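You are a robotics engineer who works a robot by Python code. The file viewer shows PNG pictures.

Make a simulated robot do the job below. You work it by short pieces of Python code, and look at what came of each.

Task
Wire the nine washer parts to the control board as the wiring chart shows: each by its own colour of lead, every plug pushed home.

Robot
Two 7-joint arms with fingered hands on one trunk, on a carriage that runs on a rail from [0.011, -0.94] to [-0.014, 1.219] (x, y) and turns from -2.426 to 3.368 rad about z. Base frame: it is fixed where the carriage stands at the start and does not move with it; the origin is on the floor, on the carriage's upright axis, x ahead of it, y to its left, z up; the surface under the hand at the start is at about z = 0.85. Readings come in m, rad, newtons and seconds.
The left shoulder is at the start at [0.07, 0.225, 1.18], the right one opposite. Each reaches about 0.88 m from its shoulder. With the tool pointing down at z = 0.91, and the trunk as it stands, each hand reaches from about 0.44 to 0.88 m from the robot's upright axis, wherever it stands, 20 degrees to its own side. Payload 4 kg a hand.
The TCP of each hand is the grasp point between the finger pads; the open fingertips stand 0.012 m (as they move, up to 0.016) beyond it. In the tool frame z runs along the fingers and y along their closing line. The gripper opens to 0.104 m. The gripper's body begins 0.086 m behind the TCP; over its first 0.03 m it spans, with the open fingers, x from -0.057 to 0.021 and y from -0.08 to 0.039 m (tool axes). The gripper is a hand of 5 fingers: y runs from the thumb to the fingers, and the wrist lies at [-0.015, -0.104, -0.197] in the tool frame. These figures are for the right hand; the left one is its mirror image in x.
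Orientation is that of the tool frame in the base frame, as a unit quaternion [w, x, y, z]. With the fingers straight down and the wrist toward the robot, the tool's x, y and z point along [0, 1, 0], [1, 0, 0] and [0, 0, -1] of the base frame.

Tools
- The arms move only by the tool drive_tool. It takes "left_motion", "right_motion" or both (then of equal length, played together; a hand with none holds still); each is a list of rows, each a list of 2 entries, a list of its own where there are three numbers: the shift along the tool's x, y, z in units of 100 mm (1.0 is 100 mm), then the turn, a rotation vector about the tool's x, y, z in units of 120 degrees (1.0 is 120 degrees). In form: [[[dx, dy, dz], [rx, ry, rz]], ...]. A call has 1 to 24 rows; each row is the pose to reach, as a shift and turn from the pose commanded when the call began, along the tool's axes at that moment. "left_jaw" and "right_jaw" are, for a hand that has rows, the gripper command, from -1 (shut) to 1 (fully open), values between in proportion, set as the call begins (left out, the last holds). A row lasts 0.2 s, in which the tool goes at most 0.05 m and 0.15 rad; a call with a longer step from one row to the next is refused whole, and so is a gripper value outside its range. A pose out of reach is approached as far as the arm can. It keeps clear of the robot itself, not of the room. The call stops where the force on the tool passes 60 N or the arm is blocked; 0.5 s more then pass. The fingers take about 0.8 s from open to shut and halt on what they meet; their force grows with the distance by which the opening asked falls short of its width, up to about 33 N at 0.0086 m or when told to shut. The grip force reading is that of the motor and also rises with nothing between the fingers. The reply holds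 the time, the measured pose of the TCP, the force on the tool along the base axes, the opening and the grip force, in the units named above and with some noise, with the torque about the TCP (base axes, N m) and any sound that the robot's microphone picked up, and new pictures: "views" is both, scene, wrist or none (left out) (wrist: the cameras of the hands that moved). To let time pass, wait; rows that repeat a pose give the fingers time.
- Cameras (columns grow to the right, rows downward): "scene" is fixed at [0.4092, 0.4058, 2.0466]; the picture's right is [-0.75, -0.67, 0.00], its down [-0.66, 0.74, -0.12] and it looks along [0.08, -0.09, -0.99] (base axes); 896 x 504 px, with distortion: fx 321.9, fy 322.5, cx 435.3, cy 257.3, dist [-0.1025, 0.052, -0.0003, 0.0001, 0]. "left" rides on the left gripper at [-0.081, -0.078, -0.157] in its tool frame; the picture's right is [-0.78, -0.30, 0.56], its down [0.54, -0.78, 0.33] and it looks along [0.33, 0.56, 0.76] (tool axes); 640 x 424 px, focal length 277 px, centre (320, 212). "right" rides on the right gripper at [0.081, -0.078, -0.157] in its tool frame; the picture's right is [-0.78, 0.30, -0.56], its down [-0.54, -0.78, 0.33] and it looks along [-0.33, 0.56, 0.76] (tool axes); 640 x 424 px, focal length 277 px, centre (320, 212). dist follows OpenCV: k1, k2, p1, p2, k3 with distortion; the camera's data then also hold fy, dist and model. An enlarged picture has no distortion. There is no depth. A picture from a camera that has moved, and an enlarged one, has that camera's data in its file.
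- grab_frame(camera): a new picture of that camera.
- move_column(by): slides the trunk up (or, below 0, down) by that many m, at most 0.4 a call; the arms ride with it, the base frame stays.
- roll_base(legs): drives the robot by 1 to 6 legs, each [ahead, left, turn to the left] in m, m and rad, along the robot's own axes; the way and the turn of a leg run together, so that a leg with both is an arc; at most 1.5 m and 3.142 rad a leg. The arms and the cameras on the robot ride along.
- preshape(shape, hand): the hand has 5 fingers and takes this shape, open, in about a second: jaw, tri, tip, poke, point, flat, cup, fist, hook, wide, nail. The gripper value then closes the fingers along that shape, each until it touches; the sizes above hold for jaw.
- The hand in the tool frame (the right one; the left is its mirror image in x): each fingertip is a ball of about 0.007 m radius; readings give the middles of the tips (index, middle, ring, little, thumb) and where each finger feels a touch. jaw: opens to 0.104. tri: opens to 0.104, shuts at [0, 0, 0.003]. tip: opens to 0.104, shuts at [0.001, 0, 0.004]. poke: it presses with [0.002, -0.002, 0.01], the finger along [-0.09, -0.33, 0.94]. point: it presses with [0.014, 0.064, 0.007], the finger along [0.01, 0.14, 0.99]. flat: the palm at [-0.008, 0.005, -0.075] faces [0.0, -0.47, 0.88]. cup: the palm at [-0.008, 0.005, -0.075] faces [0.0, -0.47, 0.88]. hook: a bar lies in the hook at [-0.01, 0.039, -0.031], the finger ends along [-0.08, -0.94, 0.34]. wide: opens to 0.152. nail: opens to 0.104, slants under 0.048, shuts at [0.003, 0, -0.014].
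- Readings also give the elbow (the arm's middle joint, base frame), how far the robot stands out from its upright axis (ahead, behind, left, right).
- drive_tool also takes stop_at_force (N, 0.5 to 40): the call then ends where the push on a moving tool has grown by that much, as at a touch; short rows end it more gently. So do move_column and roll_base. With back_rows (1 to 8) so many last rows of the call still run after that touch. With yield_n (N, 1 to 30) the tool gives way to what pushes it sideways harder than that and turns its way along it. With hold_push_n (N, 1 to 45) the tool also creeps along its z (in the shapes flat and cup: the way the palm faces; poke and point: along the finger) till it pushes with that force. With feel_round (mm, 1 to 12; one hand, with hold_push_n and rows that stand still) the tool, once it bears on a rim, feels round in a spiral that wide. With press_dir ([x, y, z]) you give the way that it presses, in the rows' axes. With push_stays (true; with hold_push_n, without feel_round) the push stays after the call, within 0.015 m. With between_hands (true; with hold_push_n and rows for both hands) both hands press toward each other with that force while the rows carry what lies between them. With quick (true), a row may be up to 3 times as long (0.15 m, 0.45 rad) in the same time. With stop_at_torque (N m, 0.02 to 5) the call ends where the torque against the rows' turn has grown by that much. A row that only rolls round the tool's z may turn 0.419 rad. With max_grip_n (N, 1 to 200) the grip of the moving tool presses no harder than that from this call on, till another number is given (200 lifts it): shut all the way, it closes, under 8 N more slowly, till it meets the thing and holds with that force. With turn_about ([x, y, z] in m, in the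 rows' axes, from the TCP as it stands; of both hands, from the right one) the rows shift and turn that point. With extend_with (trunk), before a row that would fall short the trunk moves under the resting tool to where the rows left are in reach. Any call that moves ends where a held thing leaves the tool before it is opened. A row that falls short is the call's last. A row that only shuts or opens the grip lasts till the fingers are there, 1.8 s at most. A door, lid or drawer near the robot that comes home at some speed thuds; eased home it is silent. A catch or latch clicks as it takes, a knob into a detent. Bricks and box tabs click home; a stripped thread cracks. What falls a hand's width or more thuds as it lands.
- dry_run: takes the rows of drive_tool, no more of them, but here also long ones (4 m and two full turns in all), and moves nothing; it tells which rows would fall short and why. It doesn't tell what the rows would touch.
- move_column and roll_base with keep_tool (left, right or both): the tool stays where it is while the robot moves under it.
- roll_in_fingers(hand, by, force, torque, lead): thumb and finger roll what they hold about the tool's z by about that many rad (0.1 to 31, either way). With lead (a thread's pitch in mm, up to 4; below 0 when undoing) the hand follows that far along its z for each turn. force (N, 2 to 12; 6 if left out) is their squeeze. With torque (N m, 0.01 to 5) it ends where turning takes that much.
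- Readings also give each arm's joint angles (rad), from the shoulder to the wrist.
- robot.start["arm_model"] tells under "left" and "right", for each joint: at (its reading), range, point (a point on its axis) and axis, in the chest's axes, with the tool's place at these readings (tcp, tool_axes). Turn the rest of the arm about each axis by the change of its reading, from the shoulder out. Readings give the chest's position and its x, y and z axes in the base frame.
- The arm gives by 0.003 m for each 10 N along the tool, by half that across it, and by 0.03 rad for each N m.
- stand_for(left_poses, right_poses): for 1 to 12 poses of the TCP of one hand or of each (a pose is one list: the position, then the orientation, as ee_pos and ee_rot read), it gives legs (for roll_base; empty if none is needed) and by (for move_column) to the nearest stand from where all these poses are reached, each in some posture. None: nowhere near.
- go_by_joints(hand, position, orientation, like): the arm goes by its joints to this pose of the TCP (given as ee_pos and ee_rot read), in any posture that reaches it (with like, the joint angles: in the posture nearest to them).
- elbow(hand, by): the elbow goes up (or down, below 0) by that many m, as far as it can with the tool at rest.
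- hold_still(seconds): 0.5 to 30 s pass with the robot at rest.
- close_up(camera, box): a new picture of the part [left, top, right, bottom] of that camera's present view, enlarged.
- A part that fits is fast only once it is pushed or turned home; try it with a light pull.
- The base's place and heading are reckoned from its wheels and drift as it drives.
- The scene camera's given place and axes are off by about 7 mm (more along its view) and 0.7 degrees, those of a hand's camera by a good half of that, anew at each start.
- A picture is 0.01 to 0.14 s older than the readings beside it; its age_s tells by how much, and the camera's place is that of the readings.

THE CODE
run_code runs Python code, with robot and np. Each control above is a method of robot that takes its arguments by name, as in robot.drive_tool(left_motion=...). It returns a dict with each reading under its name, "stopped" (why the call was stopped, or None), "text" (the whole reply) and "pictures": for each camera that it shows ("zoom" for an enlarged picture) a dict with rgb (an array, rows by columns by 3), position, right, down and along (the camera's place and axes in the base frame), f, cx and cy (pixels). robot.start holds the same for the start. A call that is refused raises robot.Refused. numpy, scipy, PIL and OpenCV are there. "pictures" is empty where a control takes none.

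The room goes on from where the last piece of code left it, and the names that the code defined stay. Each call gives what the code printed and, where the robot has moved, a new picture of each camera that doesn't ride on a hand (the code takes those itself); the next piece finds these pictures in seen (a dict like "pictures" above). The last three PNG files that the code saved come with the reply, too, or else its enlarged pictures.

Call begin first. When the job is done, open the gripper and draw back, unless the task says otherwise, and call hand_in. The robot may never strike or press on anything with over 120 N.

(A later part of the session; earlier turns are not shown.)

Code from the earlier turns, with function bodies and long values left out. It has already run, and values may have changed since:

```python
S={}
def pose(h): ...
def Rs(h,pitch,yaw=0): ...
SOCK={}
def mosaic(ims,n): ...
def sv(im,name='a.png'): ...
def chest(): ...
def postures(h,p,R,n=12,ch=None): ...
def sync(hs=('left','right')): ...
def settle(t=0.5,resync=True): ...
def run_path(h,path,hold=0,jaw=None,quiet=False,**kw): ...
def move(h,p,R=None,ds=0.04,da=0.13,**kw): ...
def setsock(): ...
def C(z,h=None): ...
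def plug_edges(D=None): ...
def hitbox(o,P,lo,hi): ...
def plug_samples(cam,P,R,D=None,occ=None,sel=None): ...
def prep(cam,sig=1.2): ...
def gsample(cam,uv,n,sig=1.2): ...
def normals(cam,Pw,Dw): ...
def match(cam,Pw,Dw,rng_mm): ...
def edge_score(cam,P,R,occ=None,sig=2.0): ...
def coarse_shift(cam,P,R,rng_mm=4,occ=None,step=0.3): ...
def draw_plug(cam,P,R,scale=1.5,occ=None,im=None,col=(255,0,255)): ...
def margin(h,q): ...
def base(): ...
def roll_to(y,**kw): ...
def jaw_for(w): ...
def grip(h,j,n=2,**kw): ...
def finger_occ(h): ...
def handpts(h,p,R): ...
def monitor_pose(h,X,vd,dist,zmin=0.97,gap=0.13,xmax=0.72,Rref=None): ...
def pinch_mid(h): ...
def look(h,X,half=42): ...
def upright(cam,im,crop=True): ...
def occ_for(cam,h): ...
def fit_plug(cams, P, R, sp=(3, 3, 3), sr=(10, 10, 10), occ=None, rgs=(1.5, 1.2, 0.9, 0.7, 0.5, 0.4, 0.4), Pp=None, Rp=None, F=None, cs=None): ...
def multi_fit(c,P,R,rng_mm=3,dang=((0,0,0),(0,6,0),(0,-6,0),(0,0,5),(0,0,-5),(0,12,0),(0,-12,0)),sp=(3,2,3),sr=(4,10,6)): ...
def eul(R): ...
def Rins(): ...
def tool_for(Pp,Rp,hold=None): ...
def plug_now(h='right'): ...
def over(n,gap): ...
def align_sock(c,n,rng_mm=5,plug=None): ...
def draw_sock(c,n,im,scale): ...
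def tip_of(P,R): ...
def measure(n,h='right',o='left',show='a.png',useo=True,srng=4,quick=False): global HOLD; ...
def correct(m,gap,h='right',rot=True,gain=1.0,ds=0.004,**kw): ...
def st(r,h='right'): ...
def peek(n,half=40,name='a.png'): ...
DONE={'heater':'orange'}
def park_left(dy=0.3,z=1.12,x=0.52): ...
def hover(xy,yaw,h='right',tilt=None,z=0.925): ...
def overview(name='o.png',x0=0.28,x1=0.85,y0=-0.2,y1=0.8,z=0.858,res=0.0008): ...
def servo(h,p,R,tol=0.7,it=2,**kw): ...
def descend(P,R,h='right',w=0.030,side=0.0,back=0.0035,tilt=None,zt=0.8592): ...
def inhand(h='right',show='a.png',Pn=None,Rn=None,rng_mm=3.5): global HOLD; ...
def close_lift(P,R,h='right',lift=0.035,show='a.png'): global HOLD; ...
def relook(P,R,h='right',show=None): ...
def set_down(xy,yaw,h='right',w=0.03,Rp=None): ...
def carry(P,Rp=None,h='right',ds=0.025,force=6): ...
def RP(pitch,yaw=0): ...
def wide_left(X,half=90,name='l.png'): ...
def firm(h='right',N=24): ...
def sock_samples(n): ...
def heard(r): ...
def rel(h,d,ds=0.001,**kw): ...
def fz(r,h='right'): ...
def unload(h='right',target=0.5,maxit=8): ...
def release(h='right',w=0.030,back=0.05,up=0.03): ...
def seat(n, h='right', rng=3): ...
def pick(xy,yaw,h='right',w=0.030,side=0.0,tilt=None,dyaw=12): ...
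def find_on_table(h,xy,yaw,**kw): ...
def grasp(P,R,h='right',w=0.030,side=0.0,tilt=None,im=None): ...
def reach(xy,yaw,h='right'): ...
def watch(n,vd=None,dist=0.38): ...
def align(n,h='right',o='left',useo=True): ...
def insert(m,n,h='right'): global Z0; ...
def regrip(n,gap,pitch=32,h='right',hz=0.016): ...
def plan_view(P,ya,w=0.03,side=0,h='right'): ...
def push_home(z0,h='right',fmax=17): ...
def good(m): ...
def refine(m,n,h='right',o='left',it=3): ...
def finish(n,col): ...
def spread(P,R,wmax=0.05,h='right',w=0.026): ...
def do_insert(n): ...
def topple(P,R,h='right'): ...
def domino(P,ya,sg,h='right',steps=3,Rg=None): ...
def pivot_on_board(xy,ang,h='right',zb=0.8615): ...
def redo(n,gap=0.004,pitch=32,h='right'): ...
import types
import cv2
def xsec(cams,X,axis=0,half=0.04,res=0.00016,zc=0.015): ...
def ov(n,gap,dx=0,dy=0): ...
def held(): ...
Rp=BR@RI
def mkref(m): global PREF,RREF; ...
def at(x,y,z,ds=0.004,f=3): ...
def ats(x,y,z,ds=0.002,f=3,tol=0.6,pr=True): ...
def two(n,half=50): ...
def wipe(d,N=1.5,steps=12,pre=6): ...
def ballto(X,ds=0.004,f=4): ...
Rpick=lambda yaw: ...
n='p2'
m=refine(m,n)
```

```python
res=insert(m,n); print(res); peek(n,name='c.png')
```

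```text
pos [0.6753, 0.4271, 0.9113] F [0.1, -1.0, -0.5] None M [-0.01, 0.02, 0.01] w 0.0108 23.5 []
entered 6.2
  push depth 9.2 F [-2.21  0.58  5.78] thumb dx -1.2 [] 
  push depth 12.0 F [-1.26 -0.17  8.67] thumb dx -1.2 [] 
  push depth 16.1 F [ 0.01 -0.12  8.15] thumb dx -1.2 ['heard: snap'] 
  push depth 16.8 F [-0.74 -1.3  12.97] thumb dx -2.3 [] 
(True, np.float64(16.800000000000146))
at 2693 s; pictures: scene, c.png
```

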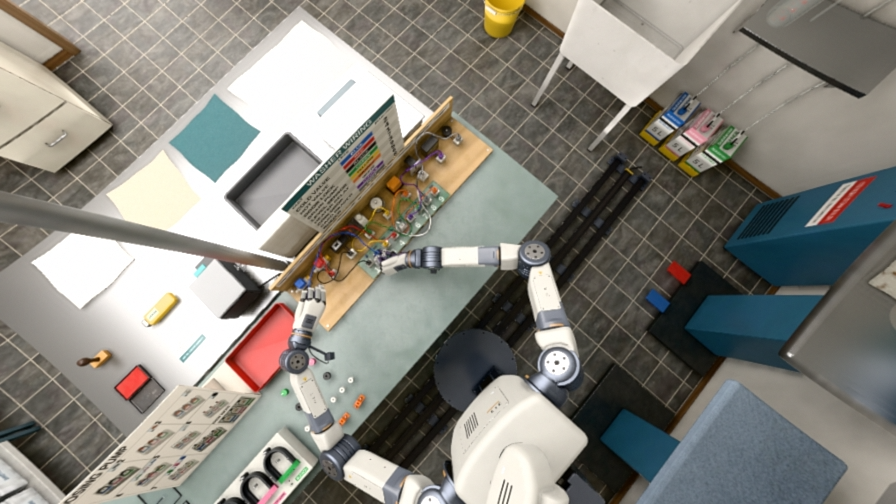

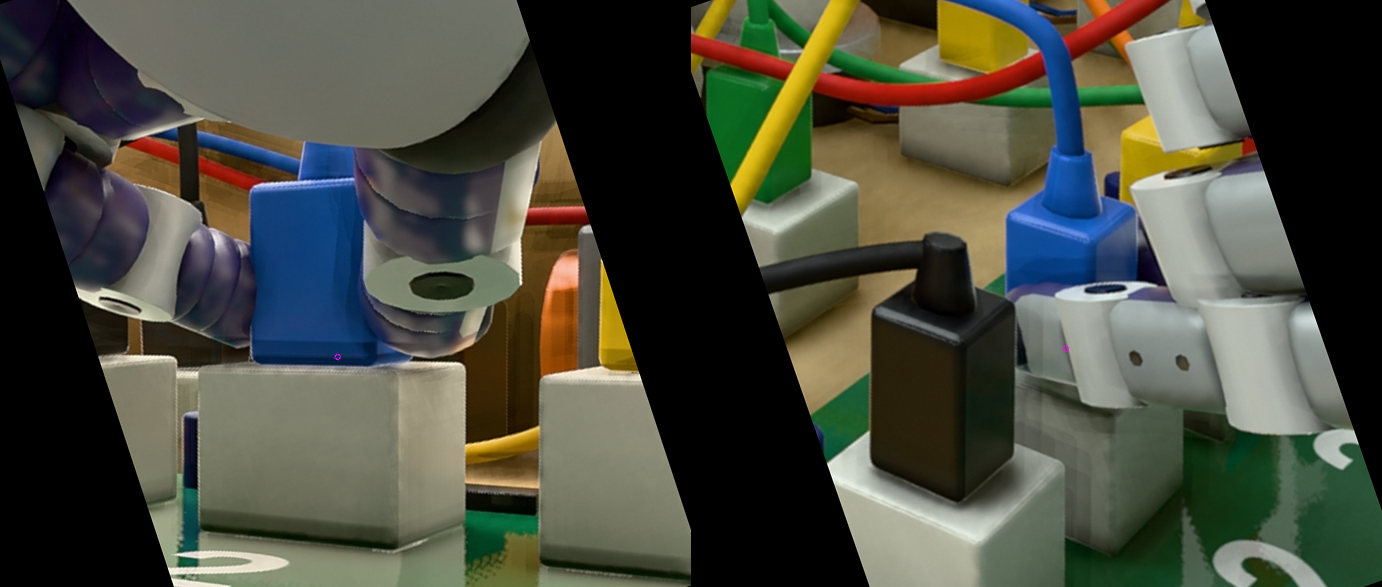

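```python
finish('p2','blue')
p,R=pose('right')
move('right',p+[-0.05,0,0.04],R)
park_left(dy=0.27,x=0.45,z=1.15)
print(DONE)
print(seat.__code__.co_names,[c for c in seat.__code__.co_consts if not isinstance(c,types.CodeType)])
```

```text
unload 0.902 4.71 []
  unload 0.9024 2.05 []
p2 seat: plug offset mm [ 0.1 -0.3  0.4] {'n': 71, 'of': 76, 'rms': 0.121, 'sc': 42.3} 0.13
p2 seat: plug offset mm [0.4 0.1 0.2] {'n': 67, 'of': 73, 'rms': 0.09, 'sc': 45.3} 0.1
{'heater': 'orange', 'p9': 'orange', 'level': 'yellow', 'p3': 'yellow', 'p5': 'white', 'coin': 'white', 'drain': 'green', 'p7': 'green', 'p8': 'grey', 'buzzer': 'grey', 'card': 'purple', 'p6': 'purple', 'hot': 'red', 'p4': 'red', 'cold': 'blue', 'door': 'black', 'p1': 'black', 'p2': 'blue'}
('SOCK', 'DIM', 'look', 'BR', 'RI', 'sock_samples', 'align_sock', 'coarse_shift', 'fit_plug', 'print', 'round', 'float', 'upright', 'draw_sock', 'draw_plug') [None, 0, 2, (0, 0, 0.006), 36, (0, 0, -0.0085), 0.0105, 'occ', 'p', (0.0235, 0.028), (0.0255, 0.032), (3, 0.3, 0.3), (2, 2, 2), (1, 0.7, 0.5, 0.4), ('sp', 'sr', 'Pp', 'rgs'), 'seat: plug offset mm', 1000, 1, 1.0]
at 2707 s; pictures: scene, a.png
```

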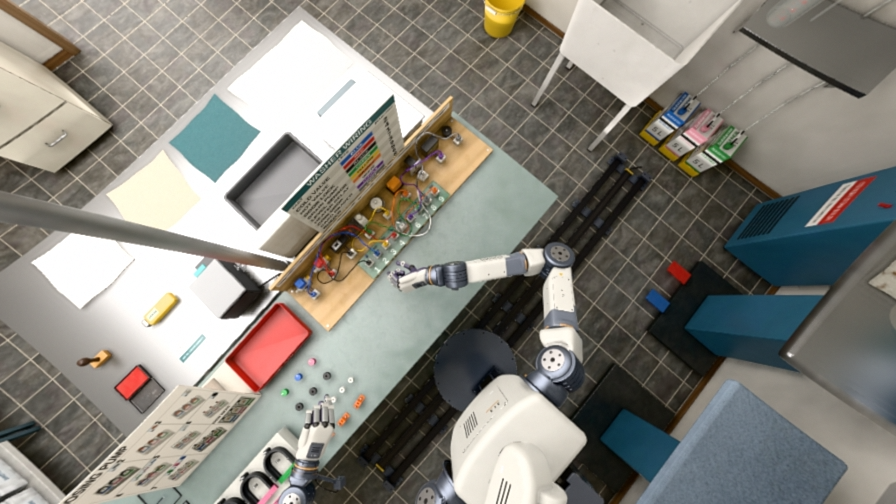

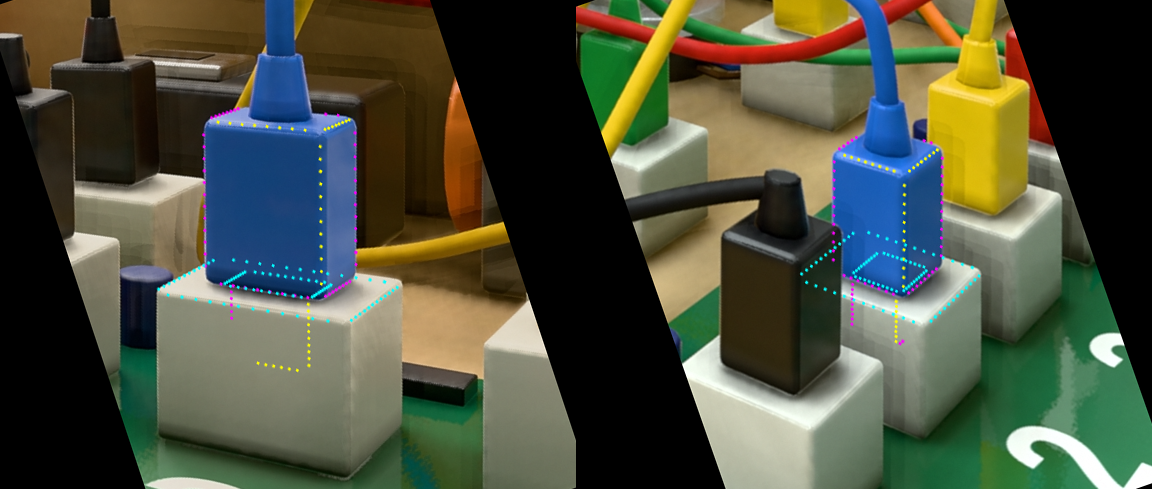

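```python
Rv=Rs('right',55)
order=sorted(SOCK.keys(),key=lambda k:-SOCK[k][1])
crops={}
def check(nm):
    sx,sy,sz=SOCK[nm]
    if not (0.02<base()[1]-sy<0.2):
        roll_to(min(0.76,max(0.02,sy+0.05)))
    tgt=np.array([0.595,sy+0.02,0.975]) if nm[0]=='p' else np.array([0.64,sy+0.02,1.035])
    move('right',tgt,Rv,ds=0.03,stop_at_force=None) if False else move('right',tgt,Rv,ds=0.03)
    settle(0.5,resync=False)
    seat(nm,'right')
    c=look('right',SOCK[nm]+[0,0,0.006],26)
    u=upright(c,c['rgb']); h,w=u.shape[:2]
    u=np.ascontiguousarray(u[h//2-190:h//2+170,w//2-160:w//2+160])
    cv2.putText(u,nm+' '+DONE[nm],(5,22),cv2.FONT_HERSHEY_SIMPLEX,0.7,(255,0,255),2)
    crops[nm]=u
p,R=pose('right'); move('right',np.array([0.56,p[1],1.02]),Rv)
for nm in order: check(nm)
sv(mosaic([crops['p%d'%k] for k in range(1,10)],5),'a.png')
sv(mosaic([crops[k] for k in order if k[0]!='p'],5),'b.png')
```

```text
cold seat: plug offset mm [-0.   0.2  0.2] {'n': 61, 'of': 77, 'rms': 0.065, 'sc': 49.6} 0.16
hot seat: plug offset mm [-0.  -0.   0.8] {'n': 38, 'of': 49, 'rms': 0.07, 'sc': 32.2} 0.14
door seat: plug offset mm [-0.1  0.6  0.9] {'n': 65, 'of': 78, 'rms': 0.101, 'sc': 41.6} 0.13
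p1 seat: plug offset mm [ 0.  -0.2  0.6] {'n': 57, 'of': 74, 'rms': 0.061, 'sc': 49.5} 0.15
p2 seat: plug offset mm [ 0.1 -0.1  0.5] {'n': 65, 'of': 78, 'rms': 0.088, 'sc': 49.4} 0.13
drain seat: plug offset mm [ 0.1 -0.2  0.6] {'n': 41, 'of': 58, 'rms': 0.079, 'sc': 32.1} 0.16
p3 seat: plug offset mm [ 0.1 -0.3  0.1] {'n': 60, 'of': 77, 'rms': 0.09, 'sc': 47.3} 0.13
p4 seat: plug offset mm [ 0.1 -0.3  0.7] {'n': 62, 'of': 77, 'rms': 0.073, 'sc': 49.4} 0.16
level seat: plug offset mm [-0.1  0.4  0.1] {'n': 56, 'of': 71, 'rms': 0.105, 'sc': 40.4} 0.15
p5 seat: plug offset mm [-0.1  0.2 -0.1] {'n': 53, 'of': 73, 'rms': 0.084, 'sc': 35.6} 0.16
p6 seat: plug offset mm [ 0.  -0.1 -0. ] {'n': 69, 'of': 78, 'rms': 0.093, 'sc': 46.6} 0.17
p7 seat: plug offset mm [ 0.1 -0.4  0.3] {'n': 64, 'of': 78, 'rms': 0.095, 'sc': 45.5} 0.12
heater seat: plug offset mm [-0.   0.1  0.5] {'n': 64, 'of': 79, 'rms': 0.081, 'sc': 49.8} 0.15
p8 seat: plug offset mm [ 0.1 -0.2  0.5] {'n': 61, 'of': 68, 'rms': 0.079, 'sc': 46.1} 0.16
p9 seat: plug offset mm [-0.1  0.5  0.3] {'n': 71, 'of': 77, 'rms': 0.086, 'sc': 51.7} 0.15
coin seat: plug offset mm [-0.2  0.5  0.2] {'n': 61, 'of': 72, 'rms': 0.085, 'sc': 44.2} 0.18
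card seat: plug offset mm [-0.1  0.3  0.3] {'n': 62, 'of': 78, 'rms': 0.081, 'sc': 47.1} 0.18
buzzer seat: plug offset mm [-0.1  0.1 -0.6] {'n': 67, 'of': 76, 'rms': 0.121, 'sc': 36.8} 0.17
at 2751 s; pictures: scene, a.png, b.png
```

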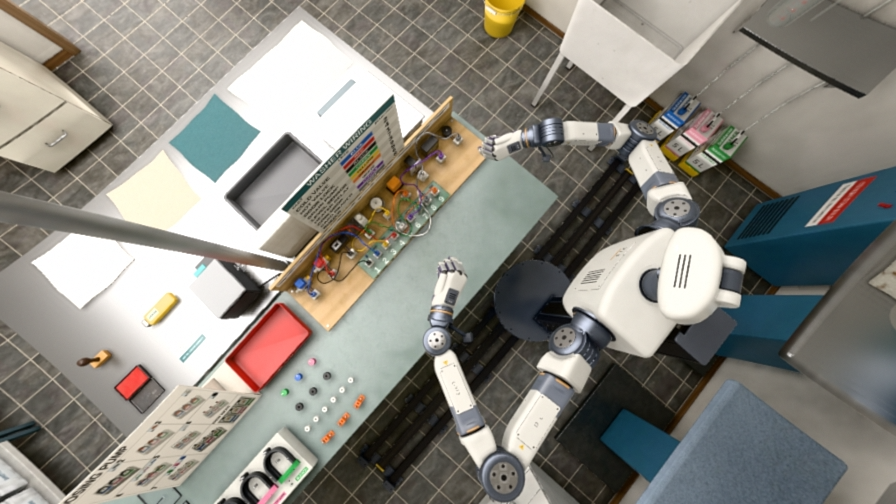

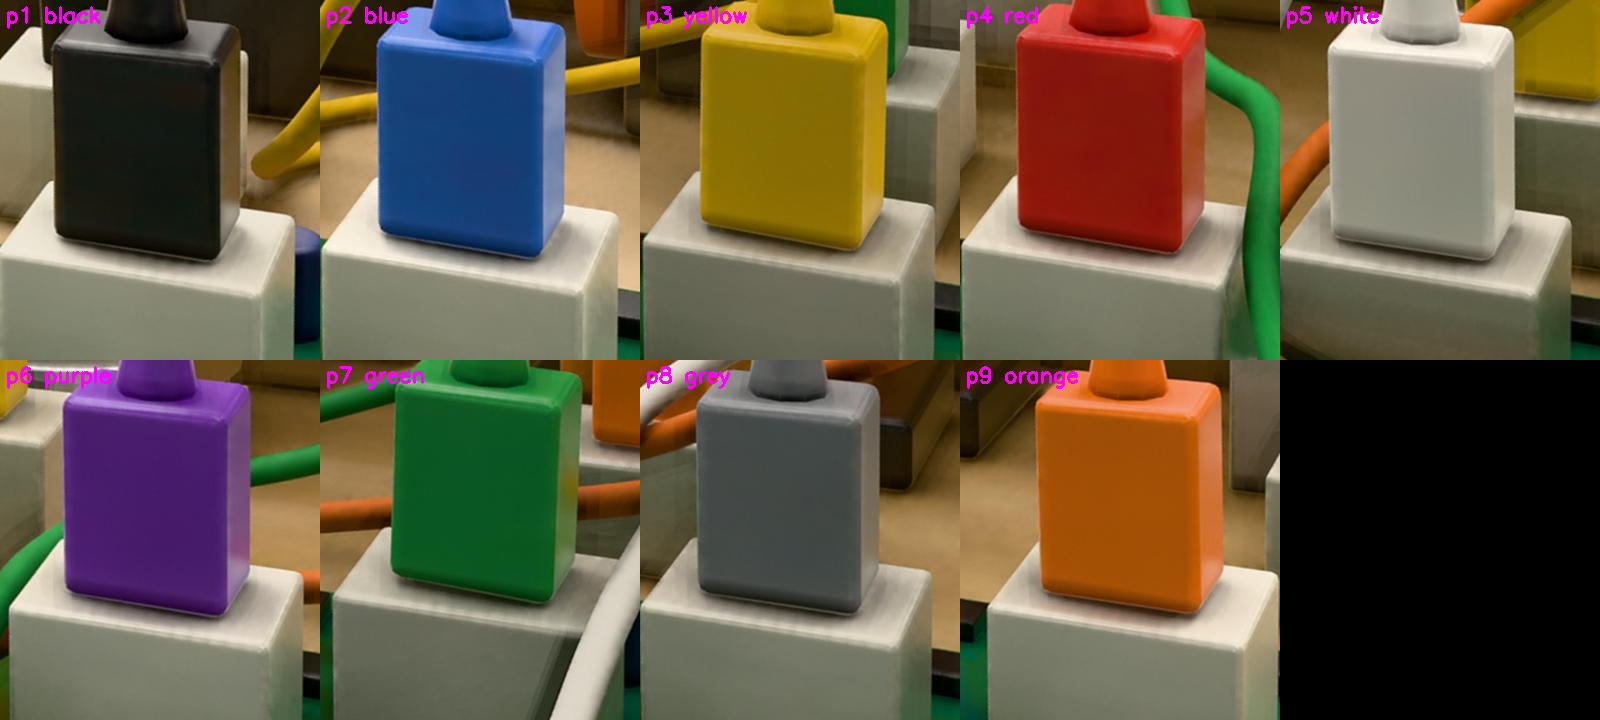

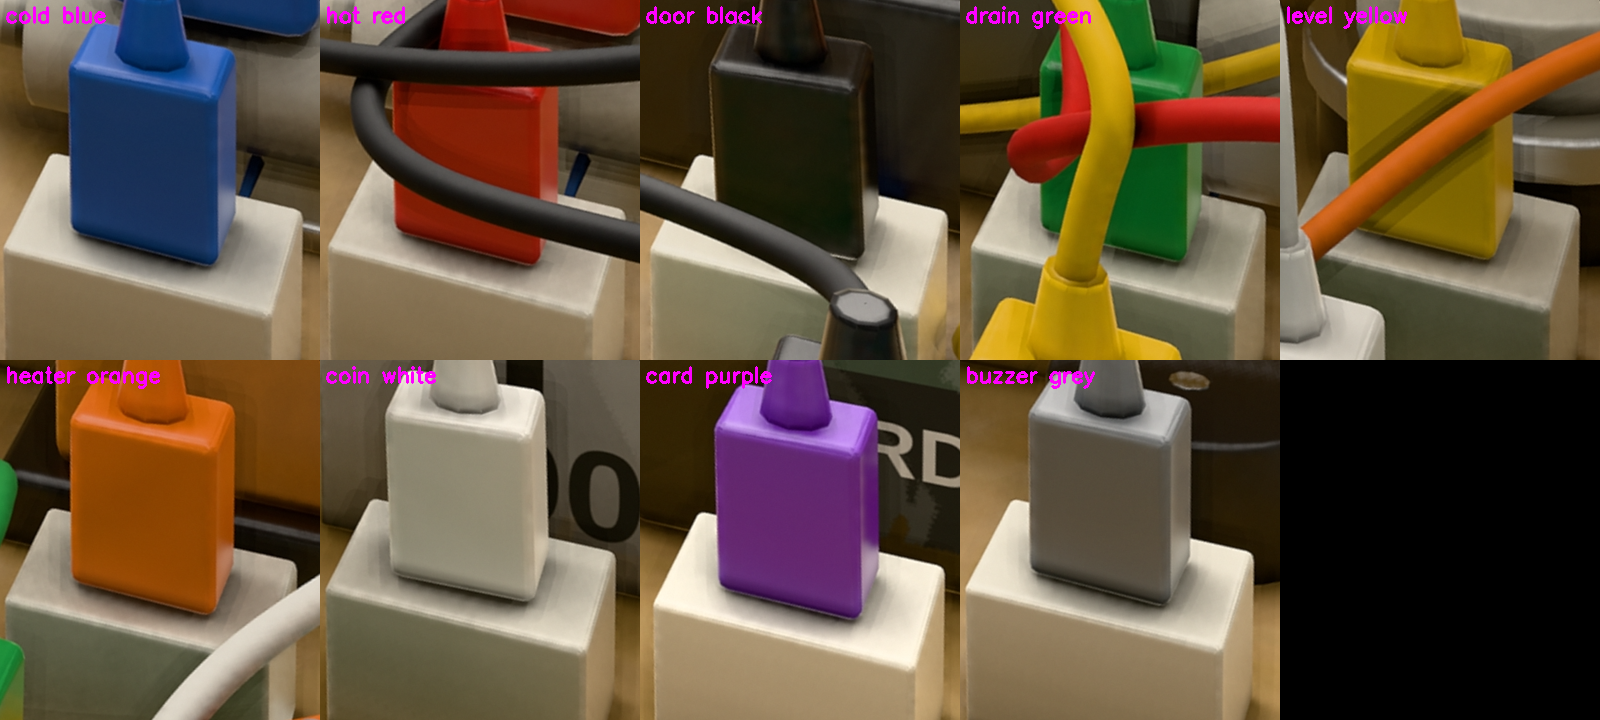

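```python
import inspect
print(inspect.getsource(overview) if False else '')
r=move('right',np.array([0.48,-0.15,1.12]),Rs('right',55))
grip('right',1,n=4); grip('left',1,n=4)
print(pose('right')); print(pose('left'))
overview()
```

```text
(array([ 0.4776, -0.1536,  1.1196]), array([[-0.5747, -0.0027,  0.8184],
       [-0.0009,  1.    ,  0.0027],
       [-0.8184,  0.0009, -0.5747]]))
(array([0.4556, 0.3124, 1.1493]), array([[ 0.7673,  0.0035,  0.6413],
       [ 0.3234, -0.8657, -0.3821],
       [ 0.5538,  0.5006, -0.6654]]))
at 2760 s; pictures: scene, o.png
```

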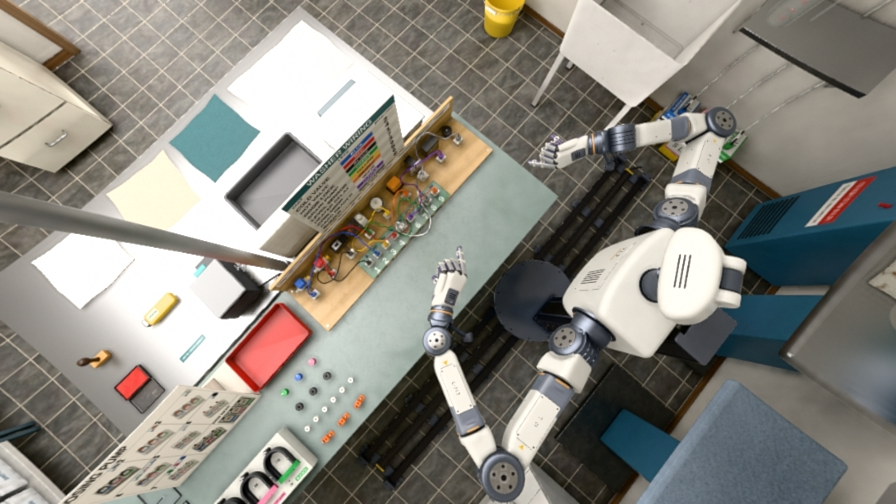

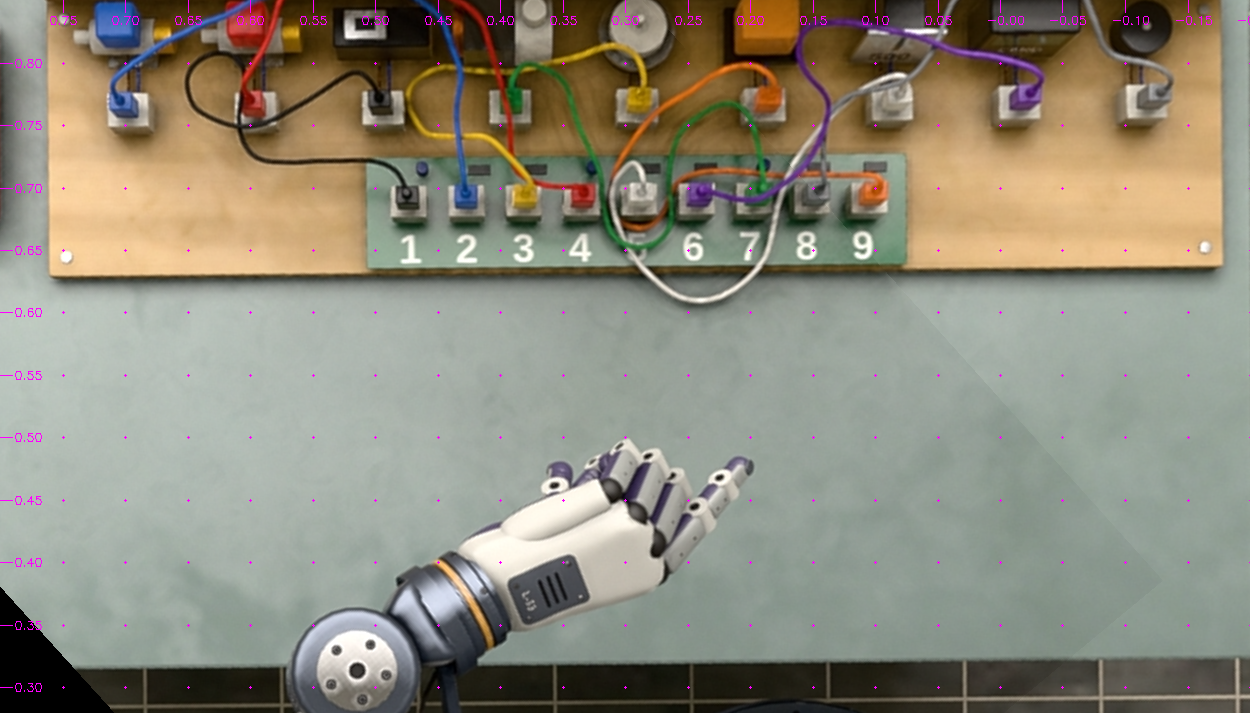

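Request:
hand_in()

```text
Handed in.
```

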